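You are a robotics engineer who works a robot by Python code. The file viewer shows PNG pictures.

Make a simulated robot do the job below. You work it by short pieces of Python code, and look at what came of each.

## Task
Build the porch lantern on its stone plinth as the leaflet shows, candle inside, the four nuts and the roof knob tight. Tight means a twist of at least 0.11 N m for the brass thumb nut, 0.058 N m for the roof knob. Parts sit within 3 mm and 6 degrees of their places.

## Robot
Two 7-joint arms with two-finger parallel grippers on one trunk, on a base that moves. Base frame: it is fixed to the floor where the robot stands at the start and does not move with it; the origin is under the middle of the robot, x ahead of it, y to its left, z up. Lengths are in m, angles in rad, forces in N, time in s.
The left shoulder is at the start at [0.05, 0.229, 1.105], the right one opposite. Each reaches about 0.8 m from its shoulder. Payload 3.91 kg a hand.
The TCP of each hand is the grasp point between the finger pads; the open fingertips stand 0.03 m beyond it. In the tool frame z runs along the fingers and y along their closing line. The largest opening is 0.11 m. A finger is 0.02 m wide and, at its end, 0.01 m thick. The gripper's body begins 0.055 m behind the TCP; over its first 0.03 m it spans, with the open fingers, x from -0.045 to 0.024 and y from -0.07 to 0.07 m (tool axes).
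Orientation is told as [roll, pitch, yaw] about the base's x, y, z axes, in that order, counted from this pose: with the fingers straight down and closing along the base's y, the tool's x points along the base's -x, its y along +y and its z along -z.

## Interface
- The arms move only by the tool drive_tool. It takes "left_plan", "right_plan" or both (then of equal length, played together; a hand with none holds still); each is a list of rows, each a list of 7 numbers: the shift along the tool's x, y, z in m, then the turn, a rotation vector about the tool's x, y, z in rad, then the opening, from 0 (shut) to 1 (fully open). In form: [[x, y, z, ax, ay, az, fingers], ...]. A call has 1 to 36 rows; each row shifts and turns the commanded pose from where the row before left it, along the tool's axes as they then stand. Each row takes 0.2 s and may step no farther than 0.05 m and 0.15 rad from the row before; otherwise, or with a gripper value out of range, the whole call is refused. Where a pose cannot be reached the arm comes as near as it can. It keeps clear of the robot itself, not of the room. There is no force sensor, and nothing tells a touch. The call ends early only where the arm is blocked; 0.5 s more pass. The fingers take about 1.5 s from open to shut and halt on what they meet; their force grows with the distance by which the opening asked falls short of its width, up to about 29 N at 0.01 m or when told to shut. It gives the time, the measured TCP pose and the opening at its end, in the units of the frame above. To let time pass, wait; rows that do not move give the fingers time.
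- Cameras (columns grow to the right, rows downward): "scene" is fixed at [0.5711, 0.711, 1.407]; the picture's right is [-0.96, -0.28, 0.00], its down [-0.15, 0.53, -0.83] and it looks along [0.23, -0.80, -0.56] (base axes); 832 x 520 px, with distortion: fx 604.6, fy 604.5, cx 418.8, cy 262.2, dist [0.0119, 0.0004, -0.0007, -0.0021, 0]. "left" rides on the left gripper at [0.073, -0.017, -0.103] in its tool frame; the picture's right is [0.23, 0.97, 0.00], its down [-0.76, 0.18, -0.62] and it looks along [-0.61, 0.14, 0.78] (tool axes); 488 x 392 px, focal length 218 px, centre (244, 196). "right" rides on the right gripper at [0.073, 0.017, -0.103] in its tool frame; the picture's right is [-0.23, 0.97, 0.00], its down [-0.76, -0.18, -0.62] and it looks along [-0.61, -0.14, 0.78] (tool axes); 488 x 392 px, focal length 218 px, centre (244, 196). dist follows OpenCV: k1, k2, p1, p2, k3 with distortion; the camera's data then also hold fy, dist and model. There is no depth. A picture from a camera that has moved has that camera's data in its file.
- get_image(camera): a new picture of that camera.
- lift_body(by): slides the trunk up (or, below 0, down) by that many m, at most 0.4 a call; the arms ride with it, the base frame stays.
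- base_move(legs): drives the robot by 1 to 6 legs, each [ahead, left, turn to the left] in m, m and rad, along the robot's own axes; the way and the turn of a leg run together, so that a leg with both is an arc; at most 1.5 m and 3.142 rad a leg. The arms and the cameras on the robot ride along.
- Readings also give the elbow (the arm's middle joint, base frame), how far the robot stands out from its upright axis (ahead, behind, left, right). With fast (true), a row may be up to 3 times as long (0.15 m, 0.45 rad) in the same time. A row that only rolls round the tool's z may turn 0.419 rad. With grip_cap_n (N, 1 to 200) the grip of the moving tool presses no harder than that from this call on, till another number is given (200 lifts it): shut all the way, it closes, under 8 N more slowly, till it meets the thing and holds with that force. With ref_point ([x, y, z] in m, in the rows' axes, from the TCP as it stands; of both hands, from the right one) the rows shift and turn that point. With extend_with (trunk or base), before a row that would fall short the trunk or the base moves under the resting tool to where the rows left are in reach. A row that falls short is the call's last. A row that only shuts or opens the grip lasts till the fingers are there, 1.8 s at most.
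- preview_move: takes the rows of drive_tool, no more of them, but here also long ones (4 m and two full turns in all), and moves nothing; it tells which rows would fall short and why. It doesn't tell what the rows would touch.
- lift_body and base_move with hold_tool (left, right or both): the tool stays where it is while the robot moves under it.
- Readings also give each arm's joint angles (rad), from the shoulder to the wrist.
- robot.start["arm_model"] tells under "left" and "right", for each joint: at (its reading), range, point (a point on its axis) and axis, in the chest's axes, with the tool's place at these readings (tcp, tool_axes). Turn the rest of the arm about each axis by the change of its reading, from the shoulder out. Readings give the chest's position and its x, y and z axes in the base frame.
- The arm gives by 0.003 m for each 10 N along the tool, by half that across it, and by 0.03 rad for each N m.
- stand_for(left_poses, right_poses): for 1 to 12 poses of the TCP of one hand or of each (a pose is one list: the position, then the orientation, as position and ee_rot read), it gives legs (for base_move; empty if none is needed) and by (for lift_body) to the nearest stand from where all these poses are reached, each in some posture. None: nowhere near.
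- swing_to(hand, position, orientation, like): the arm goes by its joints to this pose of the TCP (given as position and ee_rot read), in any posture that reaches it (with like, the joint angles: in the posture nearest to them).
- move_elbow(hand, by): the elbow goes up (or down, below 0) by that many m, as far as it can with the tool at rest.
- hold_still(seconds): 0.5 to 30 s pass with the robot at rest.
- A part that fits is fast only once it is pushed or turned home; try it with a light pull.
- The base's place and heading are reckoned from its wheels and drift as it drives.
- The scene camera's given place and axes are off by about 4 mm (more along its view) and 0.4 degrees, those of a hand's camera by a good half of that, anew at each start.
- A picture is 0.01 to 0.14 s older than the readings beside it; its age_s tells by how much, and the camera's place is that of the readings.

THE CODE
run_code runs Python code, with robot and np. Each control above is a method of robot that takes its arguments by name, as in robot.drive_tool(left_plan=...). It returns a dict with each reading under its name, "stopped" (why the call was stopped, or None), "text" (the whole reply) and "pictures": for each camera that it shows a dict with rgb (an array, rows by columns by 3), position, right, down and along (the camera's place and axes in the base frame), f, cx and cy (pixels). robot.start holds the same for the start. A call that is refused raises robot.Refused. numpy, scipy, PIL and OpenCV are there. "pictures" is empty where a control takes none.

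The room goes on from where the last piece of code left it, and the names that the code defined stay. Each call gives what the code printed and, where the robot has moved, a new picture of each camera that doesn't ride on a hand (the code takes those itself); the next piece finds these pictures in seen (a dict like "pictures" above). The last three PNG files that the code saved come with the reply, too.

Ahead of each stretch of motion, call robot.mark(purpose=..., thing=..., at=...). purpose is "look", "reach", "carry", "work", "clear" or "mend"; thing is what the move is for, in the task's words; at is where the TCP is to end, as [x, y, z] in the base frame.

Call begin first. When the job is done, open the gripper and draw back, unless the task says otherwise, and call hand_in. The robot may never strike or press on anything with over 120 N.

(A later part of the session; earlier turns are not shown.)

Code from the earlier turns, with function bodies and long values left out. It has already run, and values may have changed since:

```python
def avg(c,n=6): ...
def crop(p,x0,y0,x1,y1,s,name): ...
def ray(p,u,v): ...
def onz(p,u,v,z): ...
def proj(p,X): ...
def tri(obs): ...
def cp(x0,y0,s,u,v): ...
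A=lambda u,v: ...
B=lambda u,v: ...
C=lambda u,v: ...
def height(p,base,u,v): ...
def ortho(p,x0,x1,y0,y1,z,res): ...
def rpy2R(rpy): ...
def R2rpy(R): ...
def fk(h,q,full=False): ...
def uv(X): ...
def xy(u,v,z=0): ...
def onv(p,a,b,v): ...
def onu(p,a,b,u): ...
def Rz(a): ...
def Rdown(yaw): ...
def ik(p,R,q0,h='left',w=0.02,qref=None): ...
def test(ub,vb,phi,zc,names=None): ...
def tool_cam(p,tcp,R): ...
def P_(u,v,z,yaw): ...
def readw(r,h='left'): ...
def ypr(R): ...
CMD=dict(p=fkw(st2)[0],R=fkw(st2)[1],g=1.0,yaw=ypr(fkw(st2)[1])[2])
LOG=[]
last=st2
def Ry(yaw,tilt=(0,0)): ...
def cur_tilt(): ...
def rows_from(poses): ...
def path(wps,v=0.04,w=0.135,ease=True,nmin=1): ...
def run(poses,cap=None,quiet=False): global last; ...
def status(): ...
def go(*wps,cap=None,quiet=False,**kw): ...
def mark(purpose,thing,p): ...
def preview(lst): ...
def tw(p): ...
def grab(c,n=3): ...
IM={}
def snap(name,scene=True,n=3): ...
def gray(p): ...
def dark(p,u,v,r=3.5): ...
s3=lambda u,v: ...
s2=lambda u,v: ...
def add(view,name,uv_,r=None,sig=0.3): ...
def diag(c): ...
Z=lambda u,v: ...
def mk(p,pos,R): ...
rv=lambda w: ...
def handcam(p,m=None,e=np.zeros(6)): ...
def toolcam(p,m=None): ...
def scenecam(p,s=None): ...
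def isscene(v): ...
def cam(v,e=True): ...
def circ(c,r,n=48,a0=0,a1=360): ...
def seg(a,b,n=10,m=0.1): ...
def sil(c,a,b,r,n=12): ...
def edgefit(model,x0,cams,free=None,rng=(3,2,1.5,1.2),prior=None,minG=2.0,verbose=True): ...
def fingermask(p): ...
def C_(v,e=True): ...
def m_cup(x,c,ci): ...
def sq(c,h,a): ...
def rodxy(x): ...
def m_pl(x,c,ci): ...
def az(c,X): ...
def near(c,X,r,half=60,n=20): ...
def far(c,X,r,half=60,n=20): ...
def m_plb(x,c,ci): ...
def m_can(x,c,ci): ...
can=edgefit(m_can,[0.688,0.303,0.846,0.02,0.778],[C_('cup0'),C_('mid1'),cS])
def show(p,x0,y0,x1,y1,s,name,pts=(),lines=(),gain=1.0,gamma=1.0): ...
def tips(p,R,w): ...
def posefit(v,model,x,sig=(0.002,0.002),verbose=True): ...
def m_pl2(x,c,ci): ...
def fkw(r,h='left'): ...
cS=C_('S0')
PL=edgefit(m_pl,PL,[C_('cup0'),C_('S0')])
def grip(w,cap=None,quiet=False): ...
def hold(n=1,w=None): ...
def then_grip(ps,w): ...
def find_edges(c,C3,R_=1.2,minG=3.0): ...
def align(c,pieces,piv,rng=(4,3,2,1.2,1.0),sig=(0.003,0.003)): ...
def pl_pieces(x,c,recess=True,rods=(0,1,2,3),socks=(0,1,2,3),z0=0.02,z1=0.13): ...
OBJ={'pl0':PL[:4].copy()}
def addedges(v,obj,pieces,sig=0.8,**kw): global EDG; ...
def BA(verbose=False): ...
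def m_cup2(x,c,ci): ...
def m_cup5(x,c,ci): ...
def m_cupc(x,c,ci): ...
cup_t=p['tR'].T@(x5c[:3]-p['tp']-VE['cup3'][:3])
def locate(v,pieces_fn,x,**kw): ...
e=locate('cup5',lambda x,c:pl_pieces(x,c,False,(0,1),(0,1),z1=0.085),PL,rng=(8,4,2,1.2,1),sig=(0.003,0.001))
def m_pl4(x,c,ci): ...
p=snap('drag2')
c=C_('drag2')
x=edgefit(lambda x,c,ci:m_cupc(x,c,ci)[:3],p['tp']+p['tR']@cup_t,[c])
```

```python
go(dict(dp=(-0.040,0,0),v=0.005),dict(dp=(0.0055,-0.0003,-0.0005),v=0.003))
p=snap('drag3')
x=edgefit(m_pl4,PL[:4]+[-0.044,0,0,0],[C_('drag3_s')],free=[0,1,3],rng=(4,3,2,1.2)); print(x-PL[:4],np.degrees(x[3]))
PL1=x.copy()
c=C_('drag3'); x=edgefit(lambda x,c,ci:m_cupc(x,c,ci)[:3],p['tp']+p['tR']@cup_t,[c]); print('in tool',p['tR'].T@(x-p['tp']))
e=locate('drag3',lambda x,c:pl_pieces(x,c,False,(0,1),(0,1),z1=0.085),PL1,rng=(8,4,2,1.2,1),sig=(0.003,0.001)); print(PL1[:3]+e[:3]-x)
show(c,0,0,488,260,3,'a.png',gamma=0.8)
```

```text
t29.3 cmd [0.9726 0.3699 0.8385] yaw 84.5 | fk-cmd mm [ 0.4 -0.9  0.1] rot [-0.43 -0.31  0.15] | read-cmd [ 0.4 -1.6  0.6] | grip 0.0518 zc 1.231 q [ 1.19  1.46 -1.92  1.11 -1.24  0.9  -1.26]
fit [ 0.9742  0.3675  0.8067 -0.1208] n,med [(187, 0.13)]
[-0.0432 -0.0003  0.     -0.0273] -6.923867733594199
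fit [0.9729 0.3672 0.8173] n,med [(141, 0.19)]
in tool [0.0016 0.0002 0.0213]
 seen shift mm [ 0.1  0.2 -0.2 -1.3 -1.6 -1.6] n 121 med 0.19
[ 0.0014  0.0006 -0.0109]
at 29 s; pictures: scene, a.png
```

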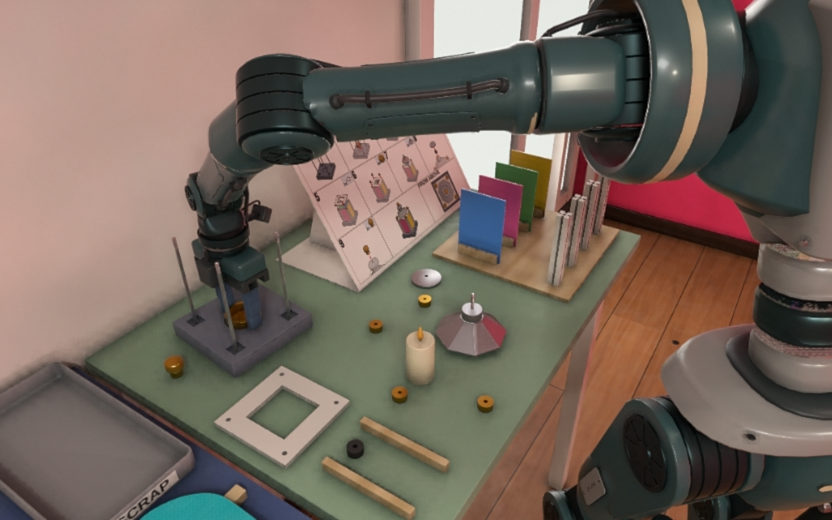

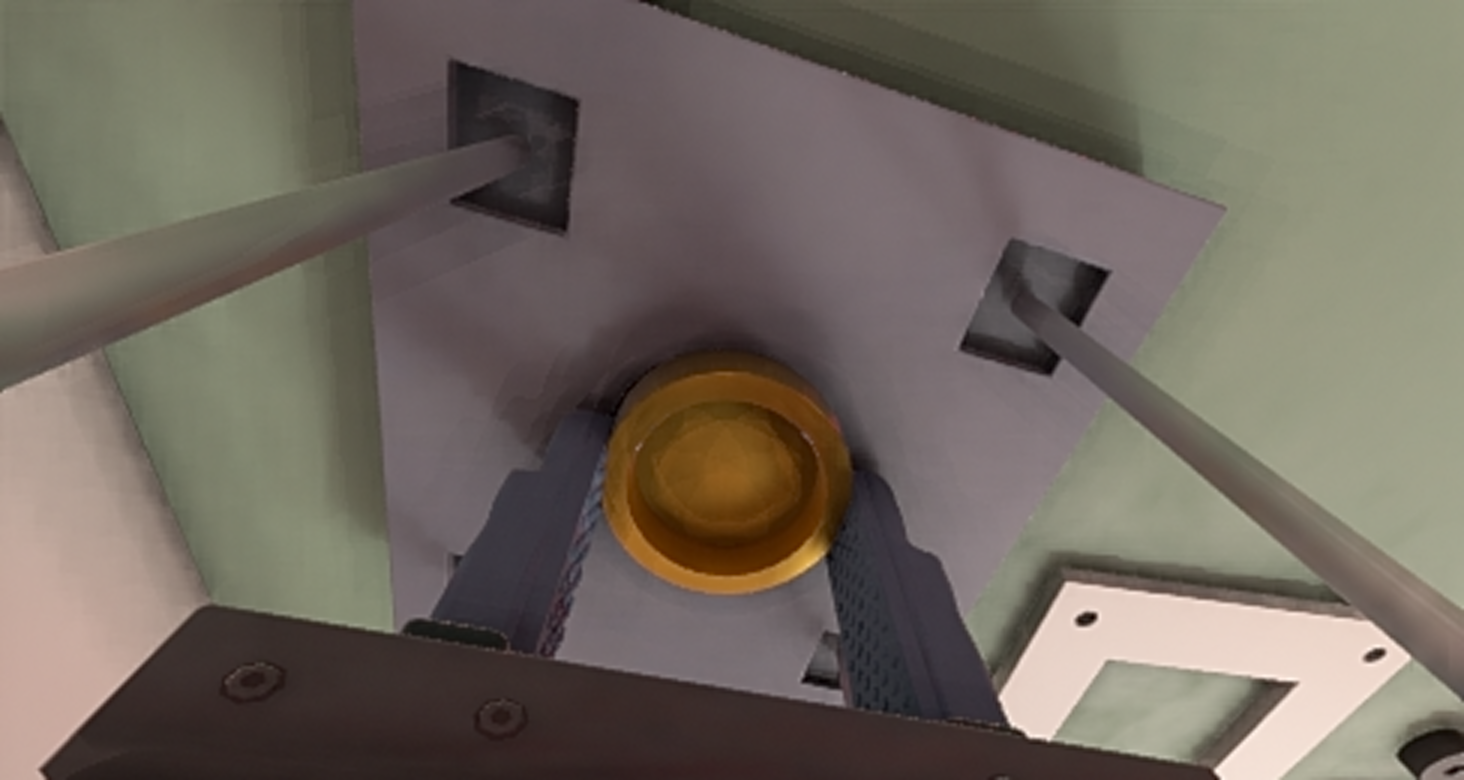

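```python
mark('clear','candle cup',(0.974,0.368,0.94))
grip(0.066,quiet=True)
go(dict(p=(0.974,0.368,0.86),v=0.012),dict(p=(0.972,0.368,0.935),v=0.025,g=0.07),quiet=True)
snap('pl1a')
mark('reach','candle',(0.6877,0.3046,0.85))
go(dict(p=(0.88,0.365,0.955),v=0.03),dict(p=(0.72,0.315,0.94),g=0.08),dict(p=(0.6877,0.3046,0.91),v=0.015))
p=snap('can0'); c=C_('can0')
def m_can1(x,c,ci): return [circ(x[:3],0.02),near(c,[x[0],x[1],x[2]-0.068],0.02)]+sil(c,[x[0],x[1],x[2]-.062],[x[0],x[1],x[2]-.003],0.02)
x=edgefit(m_can1,can[:3],[c,C_('cup0'),cS]); x=edgefit(m_can1,x,[c])
show(c,0,0,488,260,3,'a.png',lines=m_can1(x,c,0),gamma=0.8)
c=C_('pl1a'); show(c,0,0,488,260,3,'b.png',lines=pl_pieces(PL1,c),gamma=0.8)
```

```text
t34.5 cmd [0.6877 0.3046 0.91  ] yaw 84.5 | fk-cmd mm [-0.8 -1.6 -0.3] rot [-0.04 -0.06  0.14] | read-cmd [-0.5 -2.   1.6] | grip 0.0801 zc 1.231 q [ 1.36  2.   -2.04  2.45 -2.06  1.09 -0.26]
fit [0.6882 0.3046 0.8458] n,med [(85, 0.25), (73, 0.36), (81, 0.41)]
fit [0.6883 0.3048 0.8447] n,med [(85, 0.15)]
at 34 s; pictures: scene, a.png, b.png
```

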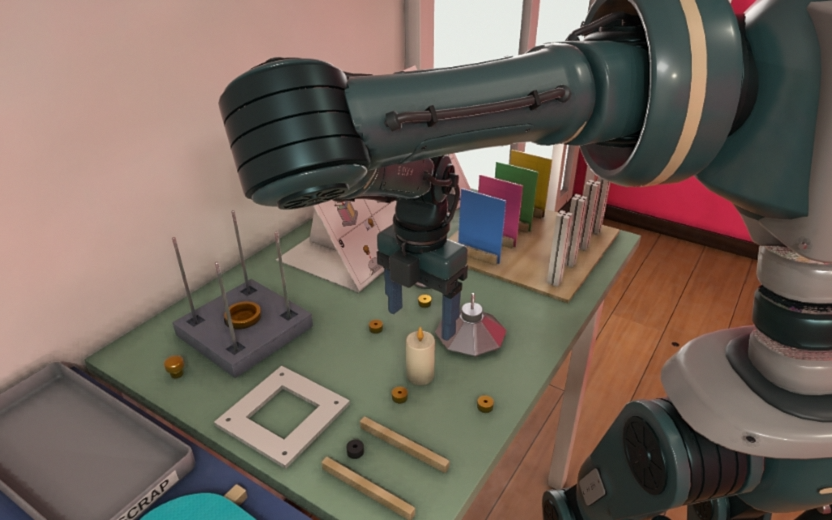

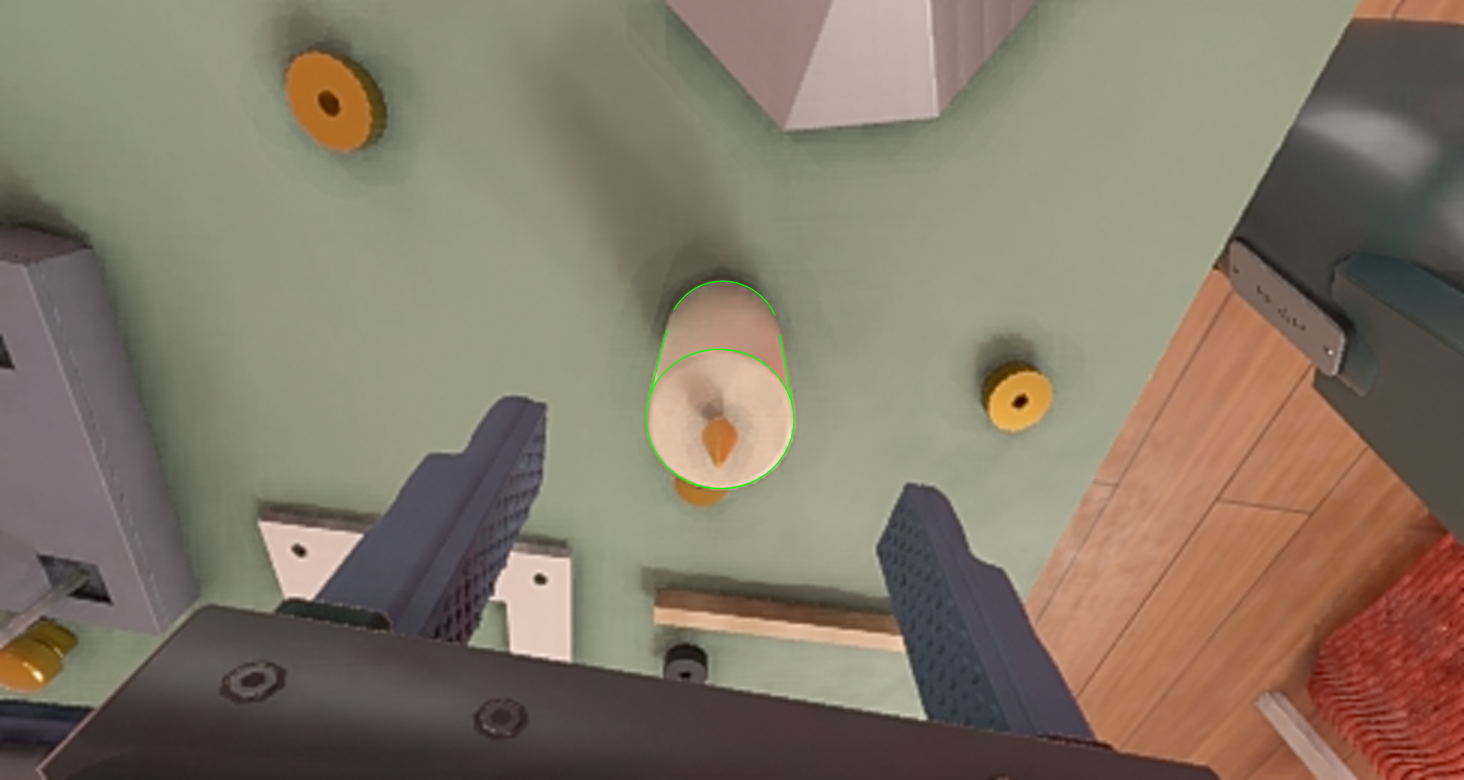

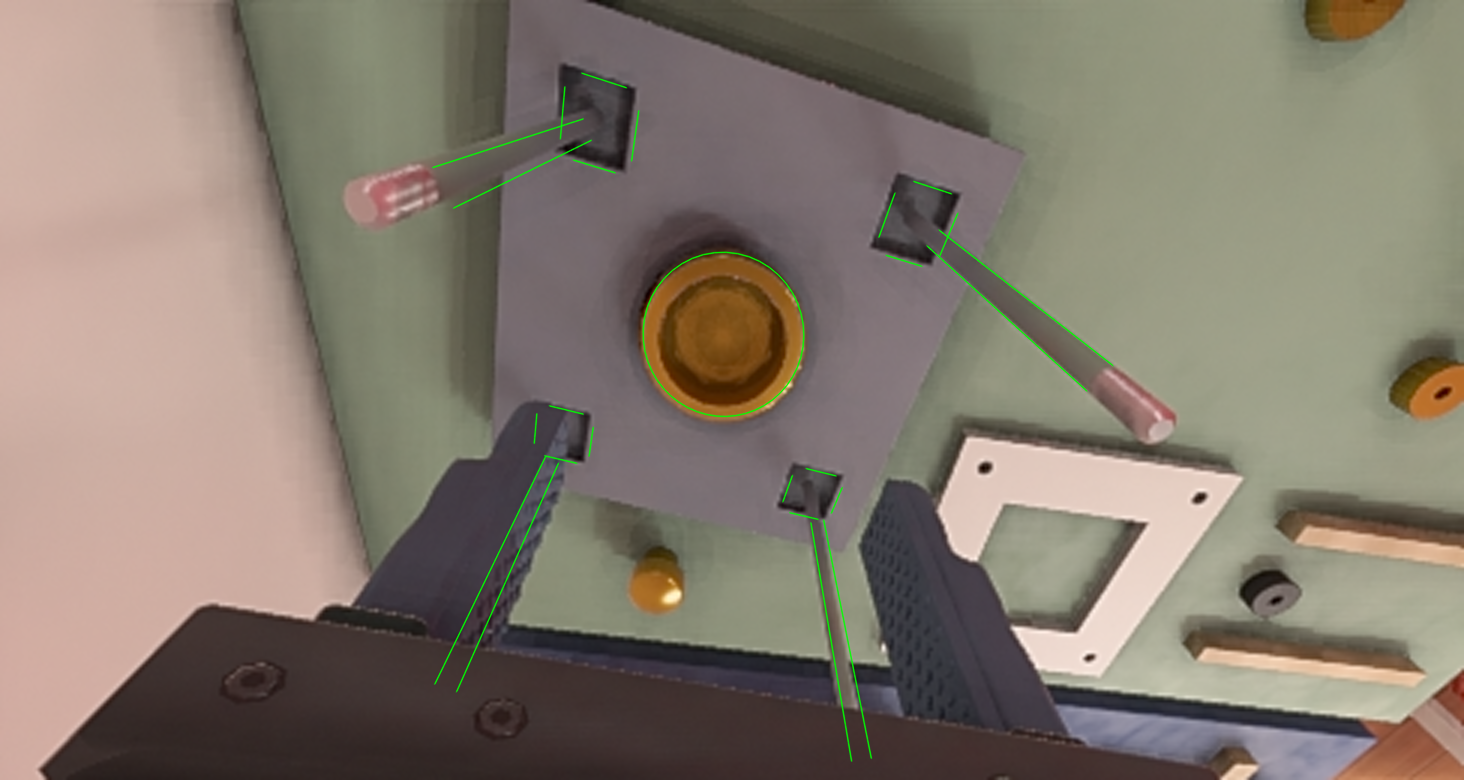

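```python
ps=path([dict(p=(0.6885,0.3055,0.875),v=0.012),dict(p=(0.6885,0.3055,0.85),g=0.058,v=0.006)])
run(ps)
p=snap('can1',False); c=C_('can1'); x=edgefit(m_can1,[0.6882,0.3046,0.8455],[c]); print('in tool',p['tR'].T@(x-p['tp']))
assert np.abs((p['tR'].T@(x-p['tp']))[:2]).max()<0.004
grip(0.032)
mark('carry','candle',(PL1[0],PL1[1],0.875))
go(dict(p=(0.695,0.308,0.90),v=0.02),dict(p=(0.78,0.36,0.945),v=0.03),dict(p=(0.87,0.378,0.945),yaw=83,v=0.03),dict(p=(0.955,0.37,0.94),v=0.022),dict(p=(0.9735,0.3675,0.915),v=0.012),dict(p=(0.9735,0.3675,0.895),v=0.006))
p=snap('can2'); c=C_('can2')
show(c,0,0,488,260,3,'a.png',lines=pl_pieces(PL1,c),gamma=0.8)
```

```text
t36.4 cmd [0.6885 0.3055 0.85  ] yaw 84.5 | fk-cmd mm [ 0.1 -0.1  1. ] rot [-0.03 -0.01  0.08] | read-cmd [ 0.4 -0.3 -0.1] | grip 0.0582 zc 1.231 q [ 1.3   1.82 -2.22  2.31 -2.24  0.89 -0.1 ]
fit [0.6884 0.3054 0.8465] n,med [(79, 0.2)]
in tool [-0.      0.0002  0.0045]
t37.2 cmd [0.6885 0.3055 0.85  ] yaw 84.5 | fk-cmd mm [0.5 0.3 0.5] rot [-0.03 -0.03  0.27] | read-cmd [ 0.4  0.1 -0.3] | grip 0.039 zc 1.231 q [ 1.3   1.82 -2.22  2.3  -2.24  0.89 -0.1 ]
t41.7 cmd [0.9735 0.3675 0.895 ] yaw 83.0 | fk-cmd mm [-0.9 -0.3  0.2] rot [ 0.06 -0.05  0.47] | read-cmd [ 0.9 -0.3 -0.5] | grip 0.0388 zc 1.231 q [ 1.26  1.58 -1.77  1.24 -1.4   1.09 -1.2 ]
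at 42 s; pictures: scene, a.png
```

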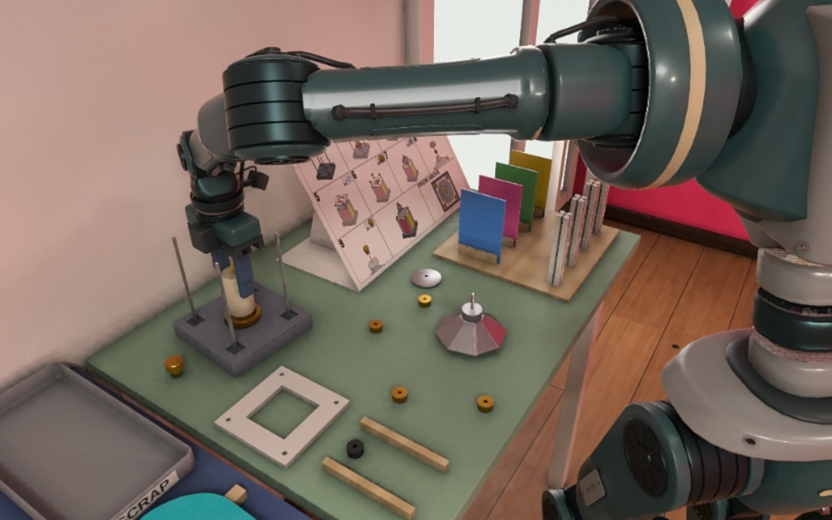

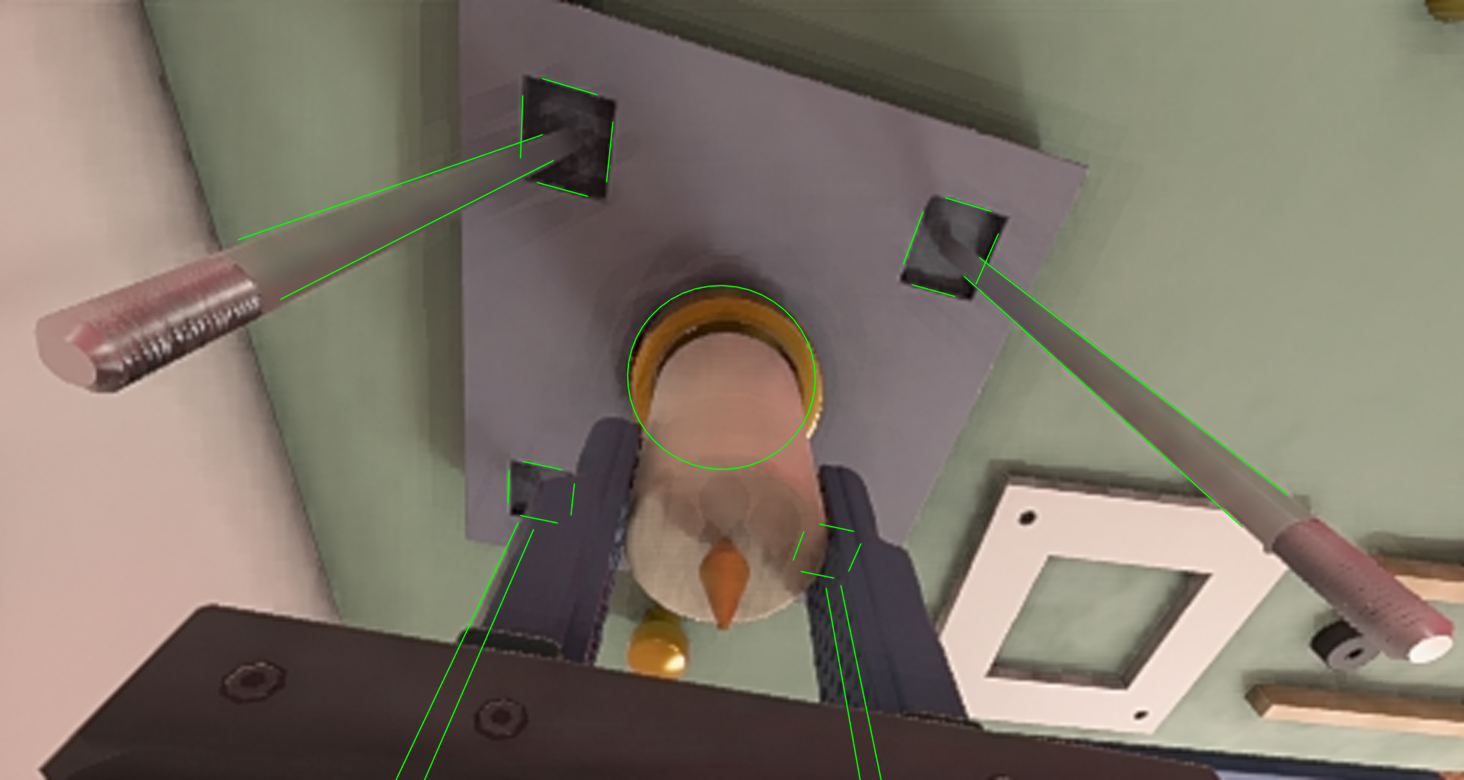

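```python
OBJ['pl1']=PL1.copy()
addedges('can0_s','pl1',pl_pieces(PL1,cS,False))
addedges('pl1a','pl1',pl_pieces(PL1,C_('pl1a'),False,(0,1,3),(0,1,3)))
addedges('can2','pl1',pl_pieces(PL1,C_('can2'),False,(0,1),(0,1)),rng=(6,4,2,1.2,1))
for n,q in dict(f1=(985,467),f2=(1199,497),f3=(1089,658),n2=(1442,392)).items(): add('pl1a',n,s3(*q),4.5)
for n,q in dict(f1=(1027,518),f3=(1140,715)).items(): add('can2',n,s3(*q),4.5)
for n,q in dict(f1=(299,550),f2=(540,579),n1=(1020,401)).items(): add('can0',n,s3(*q),5)
add('can0','n3',s3(329,103),7)
BA(True); PL1=OBJ['pl1']
c=C_('can2'); p=IM['can2']; cs=C_('can2_s')
cupz=PL1[2]+0.0106
xc=edgefit(lambda x,c,ci:[circ([x[0],x[1],cupz],0.027),circ([x[0],x[1],cupz],0.021)],PL1[:2],[C_('pl1a'),C_('can0_s')])
xc2=edgefit(lambda x,c,ci:[near(c,[x[0],x[1],cupz],0.027,70),near(c,[x[0],x[1],cupz],0.021,50)],xc,[c],rng=(2,1.2))
def m_can2(x,c,ci):
    R=rv([x[3],x[4],0]); top=x[:3]+R@[0,0,0.068]; a=az(c,x[:3]); L=[circ([0,0,0],0.02,20,a-60,a+(60 if ci==0 else 30))@R.T+x[:3]]
    if ci==0: L+=[circ([0,0,0.068],0.02,20,a+120,a+240)@R.T+x[:3]]+sil(c,x[:3]+R@[0,0,.003],x[:3]+R@[0,0,.03],0.02)
    return L
xb=edgefit(m_can2,np.r_[p['tp']-[0,0,0.0725],0,0],[c,cs]); print('cup-candle',xc-xb[:2],xc2-xb[:2])
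show(c,190,80,300,220,8,'a.png',lines=m_can2(xb,c,0)+[(circ([*xc,cupz],0.021),1)],gamma=0.8)
show(cs,205,250,275,335,12,'b.png',lines=m_can2(xb,cs,1)+[(circ([*xc,cupz],0.021),1)],gamma=0.7)
```

```text
can0_s pl1 232 med 0.13 [ 0.8 -0.5 -0.6 -0.2 -1.5  0.3]
pl1a pl1 177 med 0.13 [ 1.5 -1.1 -0.1 -2.9 -0.8 -0.8]
can2 pl1 123 med 0.14 [-0.3  0.1  0.9 -0.8 -1.2 -0. ]
pl0 [1.0174 0.3678 0.8066] -5.33
pl1 [0.9744 0.3674 0.8068] -6.92
mount mm/mrad [-0.9  1.8  1.4  3.8  0.8 -2.2] sd [0.4 0.2 0.9 0.6 1.  0.9]
scene [ 4.9 -1.5 -6.4  1.8  6.1  6.2] tip [0.0096 0.0299 0.0008]
S0 pts rms 0.15 []
S0 pl0 edge rms 0.20
can0 pts rms 0.06 []
can0_s pl1 edge rms 0.22
can2 pts rms 0.12 []
can2 pl1 edge rms 0.23
cup0 pts rms 0.05 []
cup0 pl0 edge rms 0.21
cup1 pts rms 0.22 []
cup1 pl0 edge rms 0.32
cup3 pts rms 0.03 []
cup3 pl0 edge rms 0.26
mid1 pts rms 0.14 []
pl1a pts rms 0.12 []
pl1a pl1 edge rms 0.21
rack0 pts rms 0.22 [('board1', [-0.0, -0.9])]
can0 [-0.1  0.1  0.   0.1  0.1  0.2]
can2 [ 0.6 -0.3 -0.3 -0.1 -0.1 -0.6]
cup0 [ 0.2 -0.4  0.2 -0.4 -0.3 -0.3]
cup1 [ 0.2  1.   0.3 -0.5 -0.6  1.3]
cup3 [-0.2 -0.4 -0.6  0.5  0.1  0. ]
mid1 [-0.  -0.3 -0.1 -0.8  0.   0. ]
pl1a [-1.2  0.6  0.3  1.2  0.6 -0.1]
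rack0 [ 0.   0.2  0.   0.5 -0.   0.2]
fit [0.9733 0.3665] n,med [(95, 0.19), (86, 0.17)]
fit [0.9732 0.3666] n,med [(40, 0.17)]
code16:11: RuntimeWarning: invalid value encountered in sqrt
  o=r*(sg*s*np.sqrt(1-k*k)-k*d); out.append(seg(a+o,b+o,n,0))
fit [ 0.9731  0.3664  0.824   0.0165 -0.0029] n,med [(56, 0.09), (20, 0.1)]
cup-candle [0.0002 0.0001] [0.0001 0.0002]
at 42 s; pictures: a.png, b.png
```

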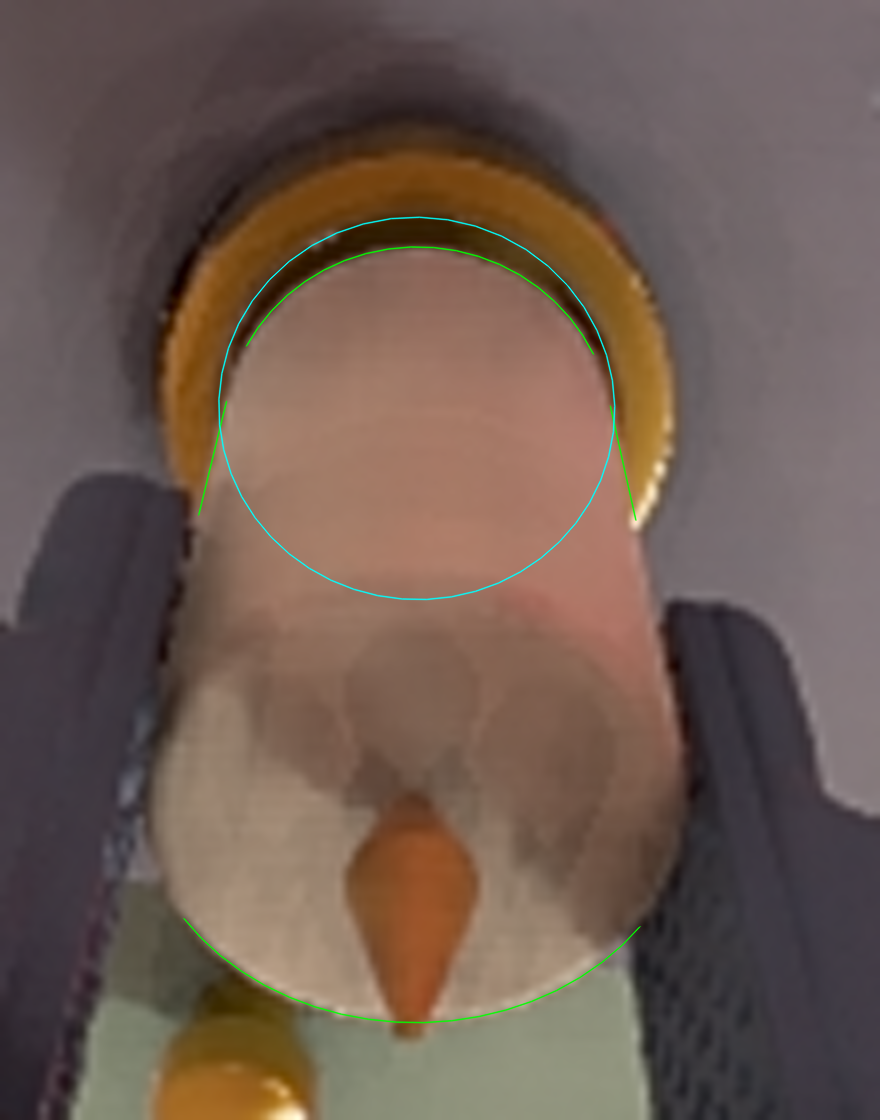

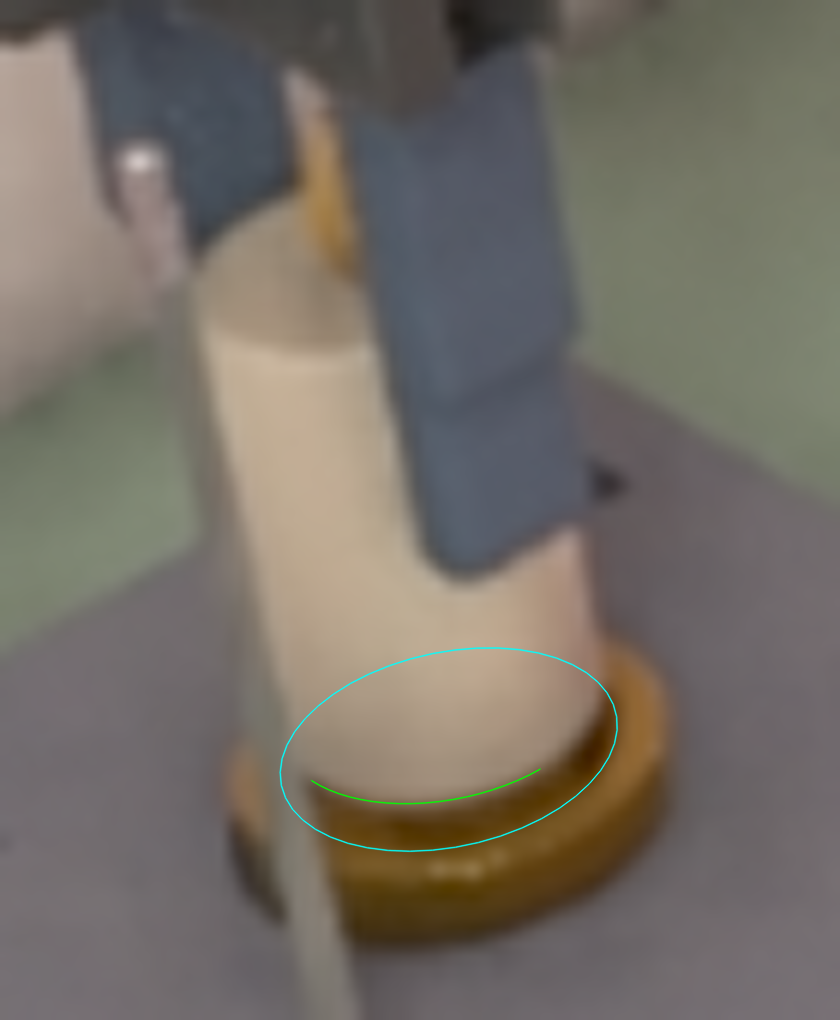

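```python
go(dict(dp=(0.0004,0.0004,-0.0185),v=0.002))
p=snap('can3'); c=C_('can3'); cs=C_('can3_s')
def m_cantop(x,c,ci): a=az(c,x[:3]); return [circ(x[:3],0.02,20,a+120,a+240) if ci==0 else circ(x[:3],0.02,12,a-80,a-10)]
xt=edgefit(m_cantop,p['tp']-[0,0,0.0035],[c,cs])
show(c,190,80,300,220,8,'a.png',gamma=0.8)
show(cs,205,250,275,335,12,'b.png',lines=m_cantop(xt,cs,1),gamma=0.7)
```

```text
t44.0 cmd [0.9739 0.3679 0.8765] yaw 83.0 | fk-cmd mm [-1.  -1.4  1.9] rot [-0.07 -0.13  0.43] | read-cmd [-0.7 -1.9  1. ] | grip 0.0388 zc 1.231 q [ 1.23  1.54 -1.79  1.21 -1.36  1.04 -1.22]
fit [0.9727 0.3648 0.8758] n,med [(17, 0.17), (10, 0.06)]
at 44 s; pictures: scene, a.png, b.png
```

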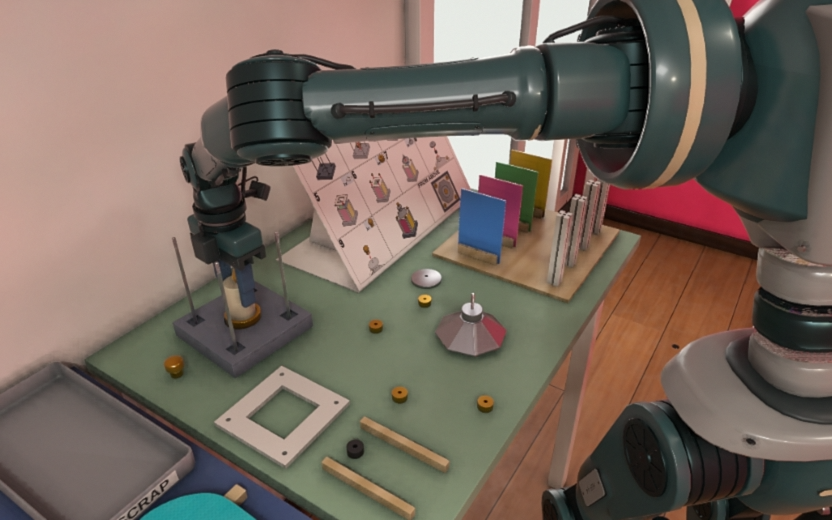

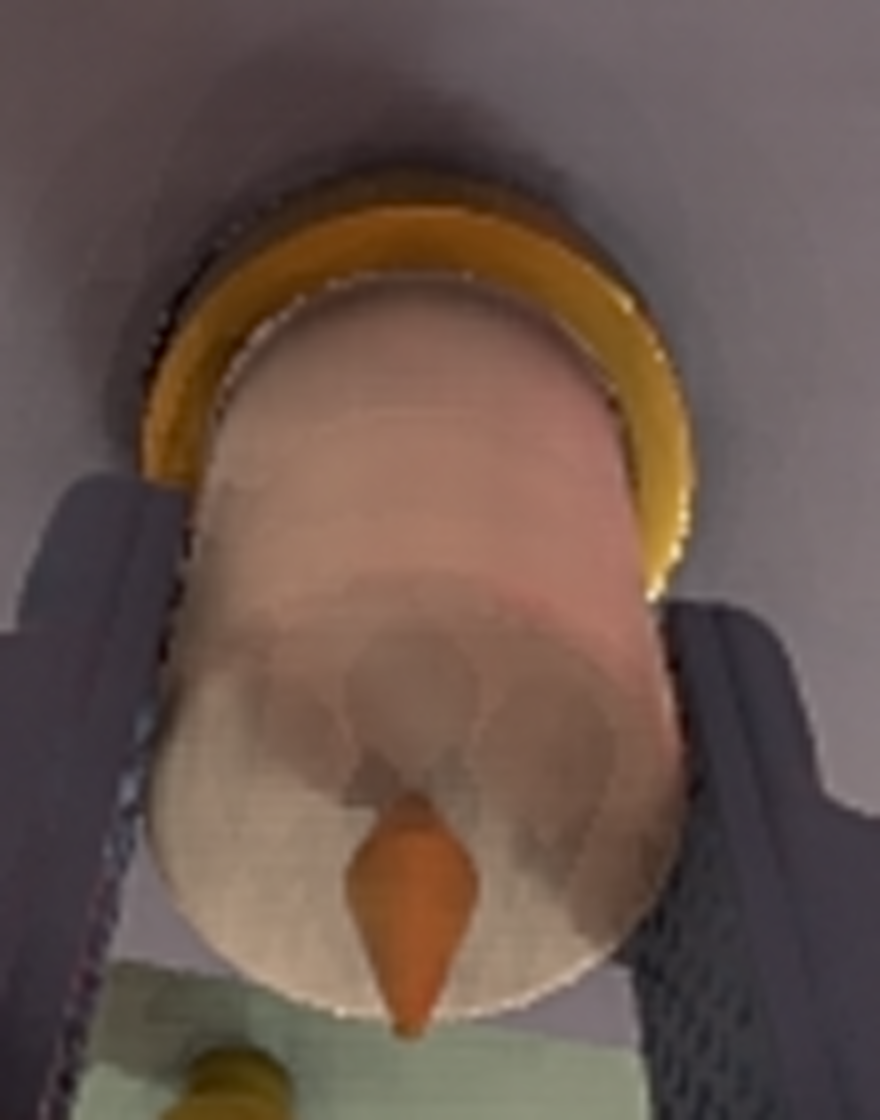

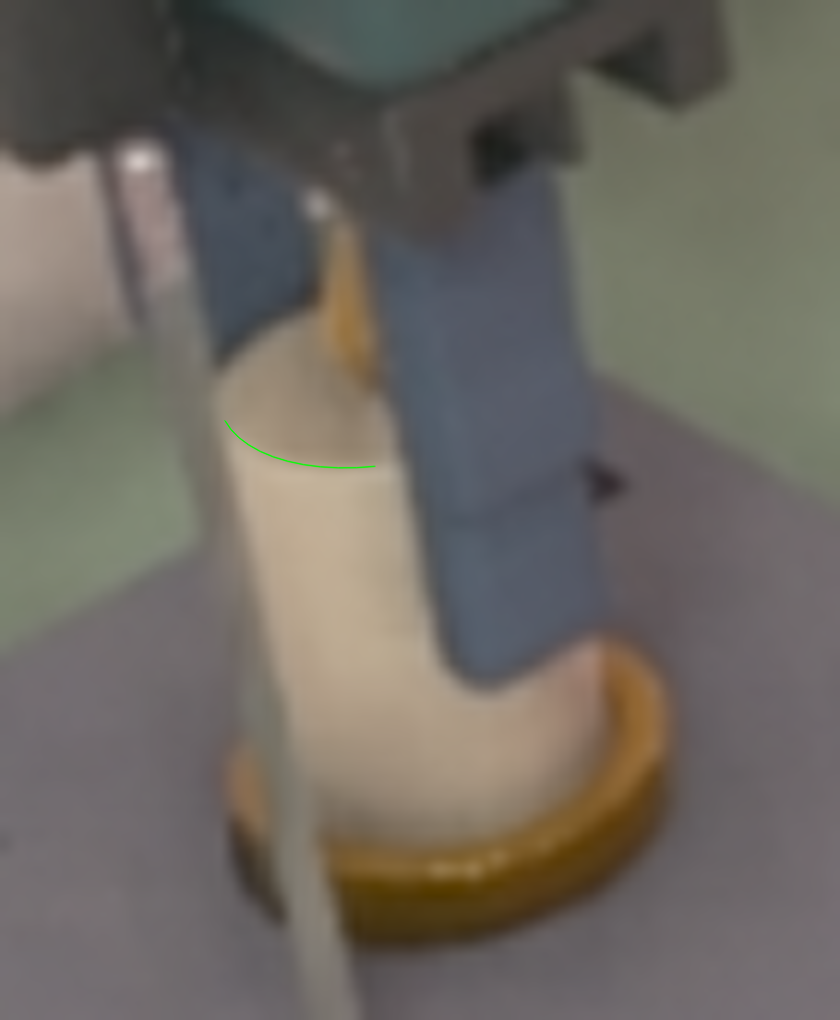

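```python
go(dict(dp=(0.0013,0.0018,-0.0008),v=0.001))
mark('clear','candle',(0.974,0.368,0.97))
grip(0.056,quiet=True)
go(dict(p=(0.9745,0.3685,0.91),v=0.01),dict(p=(0.972,0.367,0.965),v=0.022))
p=snap('can4'); c=C_('can4'); cs=C_('can4_s')
e=locate('can4',lambda x,c:pl_pieces(x,c,False,(0,1,3),(0,1,3)),PL1,rng=(4,2,1.2,1),sig=(0.003,0.001))
def m_ct(x,c,ci): return [circ(x[:3],0.02)]+sil(c,x[:3]-[0,0,.055],x[:3]-[0,0,.003],0.02)
c['position']=c['position']-e[:3]
xt=edgefit(m_ct,[0.974,0.367,0.875],[c,cs]); print(xt-PL1[:3])
xc=edgefit(lambda x,c,ci:[near(c,[x[0],x[1],x[2]],0.027,85,30)],[*PL1[:2],cupz],[c,cs],rng=(2,1.2)); print(xc-PL1[:3])
show(c,130,10,380,210,6,'a.png',lines=m_ct(xt,c,0),gamma=0.8)
show(cs,205,250,275,335,12,'b.png',lines=m_ct(xt,cs,1),gamma=0.7)
```

```text
t45.0 cmd [0.9752 0.3697 0.8757] yaw 83.0 | fk-cmd mm [-1.2 -1.8  2.6] rot [-0.23 -0.14  0.41] | read-cmd [-1.9 -3.3  1.8] | grip 0.0388 zc 1.231 q [ 1.23  1.54 -1.79  1.21 -1.35  1.04 -1.22]
t47.6 cmd [0.972 0.367 0.965] yaw 83.0 | fk-cmd mm [-2.1  0.1 -1.2] rot [-0.12 -0.09  0.32] | read-cmd [-1.7 -0.6 -0.1] | grip 0.0557 zc 1.231 q [ 1.33  1.67 -1.6   1.35 -1.48  1.31 -1.16]
 seen shift mm [-0.4  0.8 -1.1  0.9  0.3 -0.9] n 169 med 0.12
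fit [0.9734 0.3661 0.8746] n,med [(62, 0.13), (56, 0.25)]
[-0.001  -0.0014  0.0678]
fit [0.9734 0.3664 0.8173] n,med [(30, 0.1), (26, 0.14)]
[-0.001  -0.0011  0.0106]
at 48 s; pictures: scene, a.png, b.png
```

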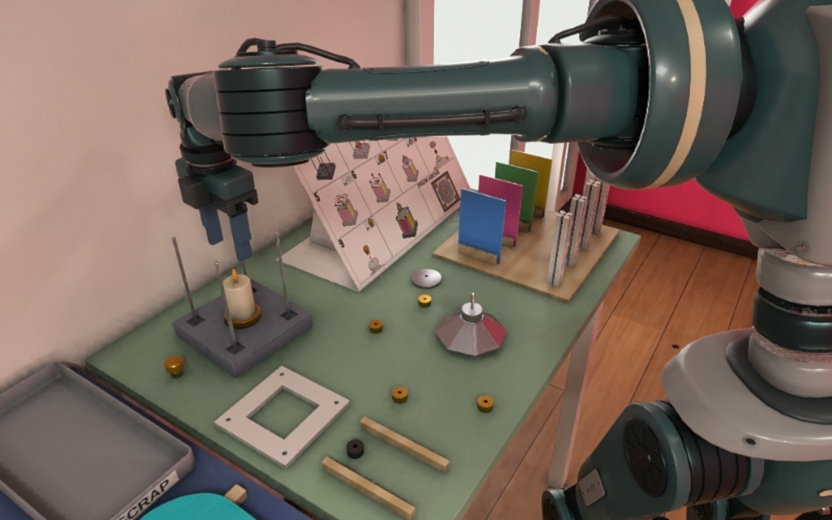

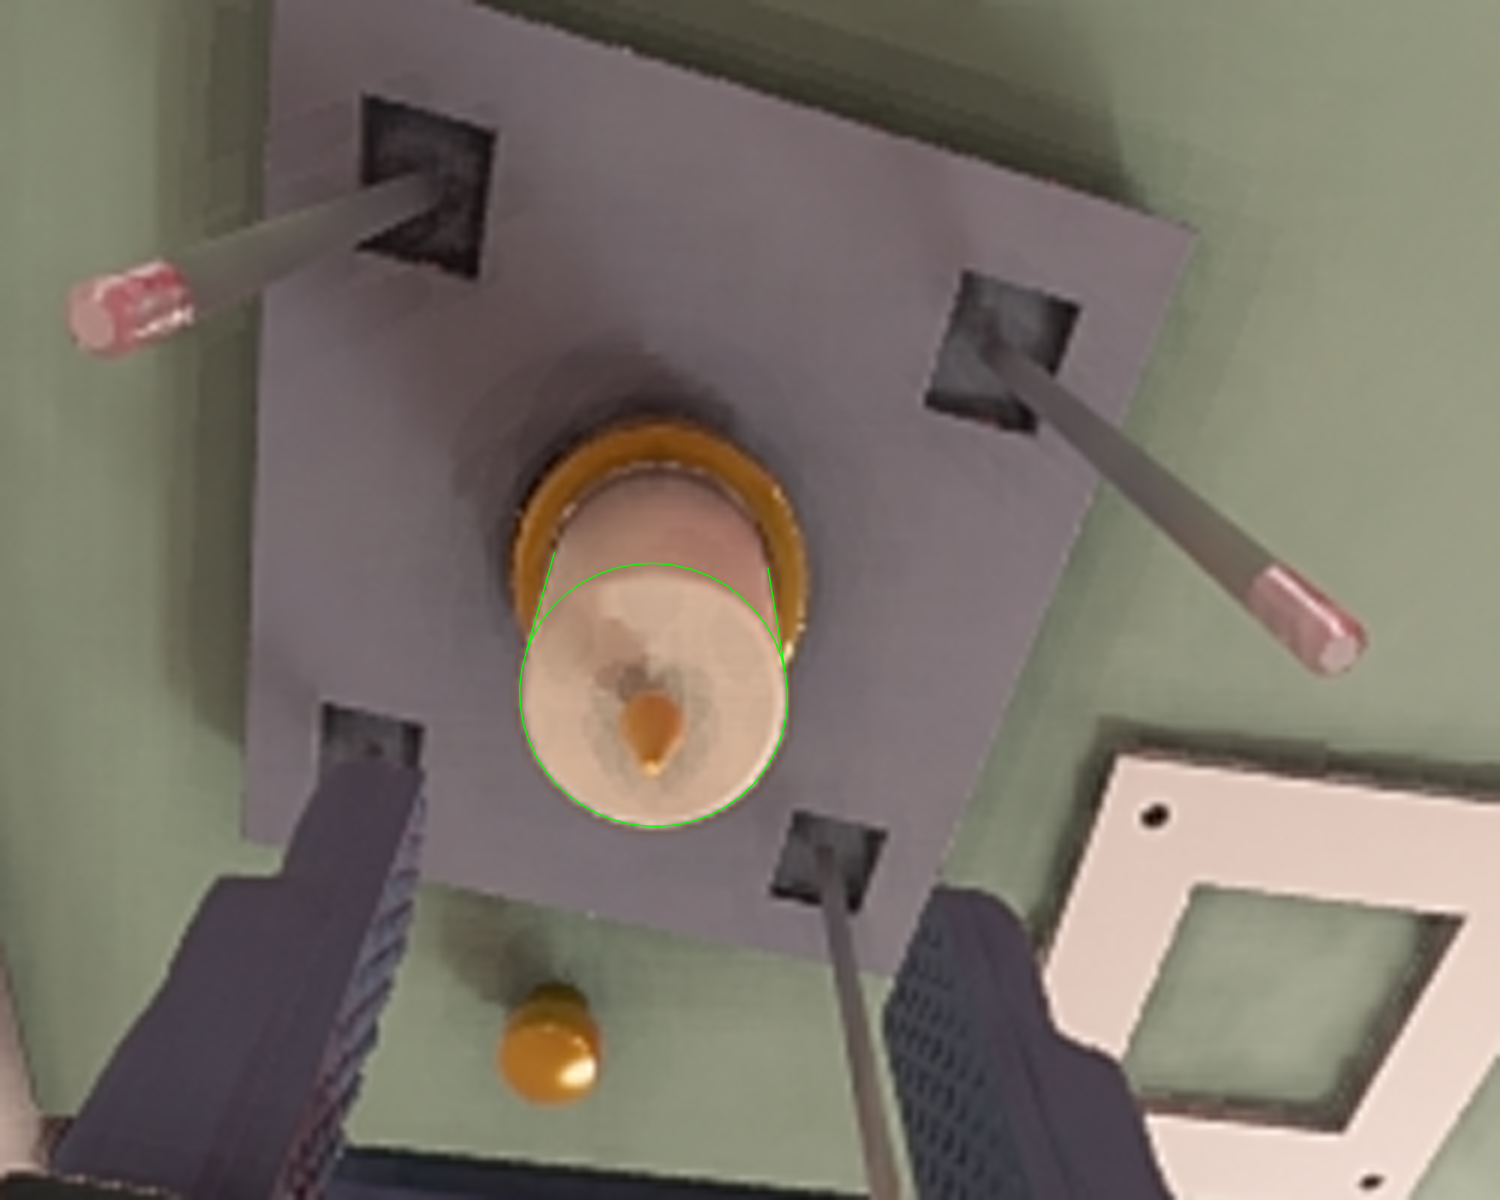

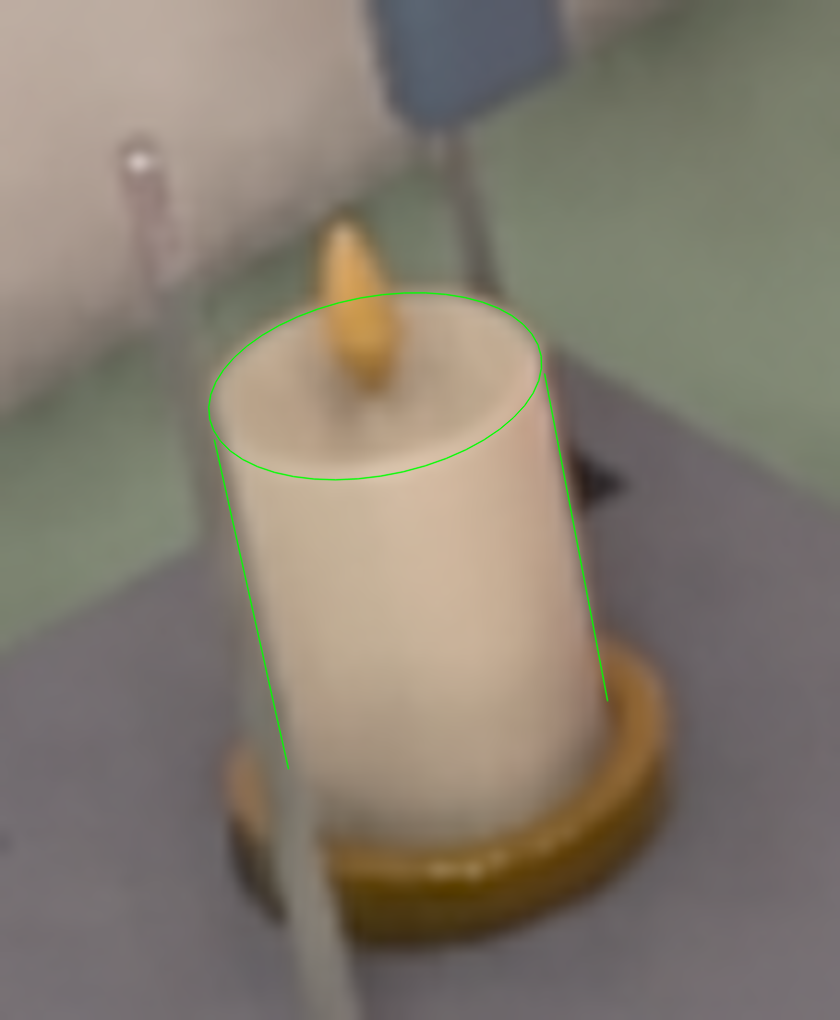

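```python
c=C_('rack0'); show(c,125,0,245,85,12,'a.png',gamma=0.9)
r=IM['rack0_r']; show(r,330,0,488,170,8,'b.png',gamma=0.9)
show(C_('can4_s'),535,165,620,295,9,'c.png',gamma=0.8)
```

```text
at 48 s; pictures: a.png, b.png, c.png
```

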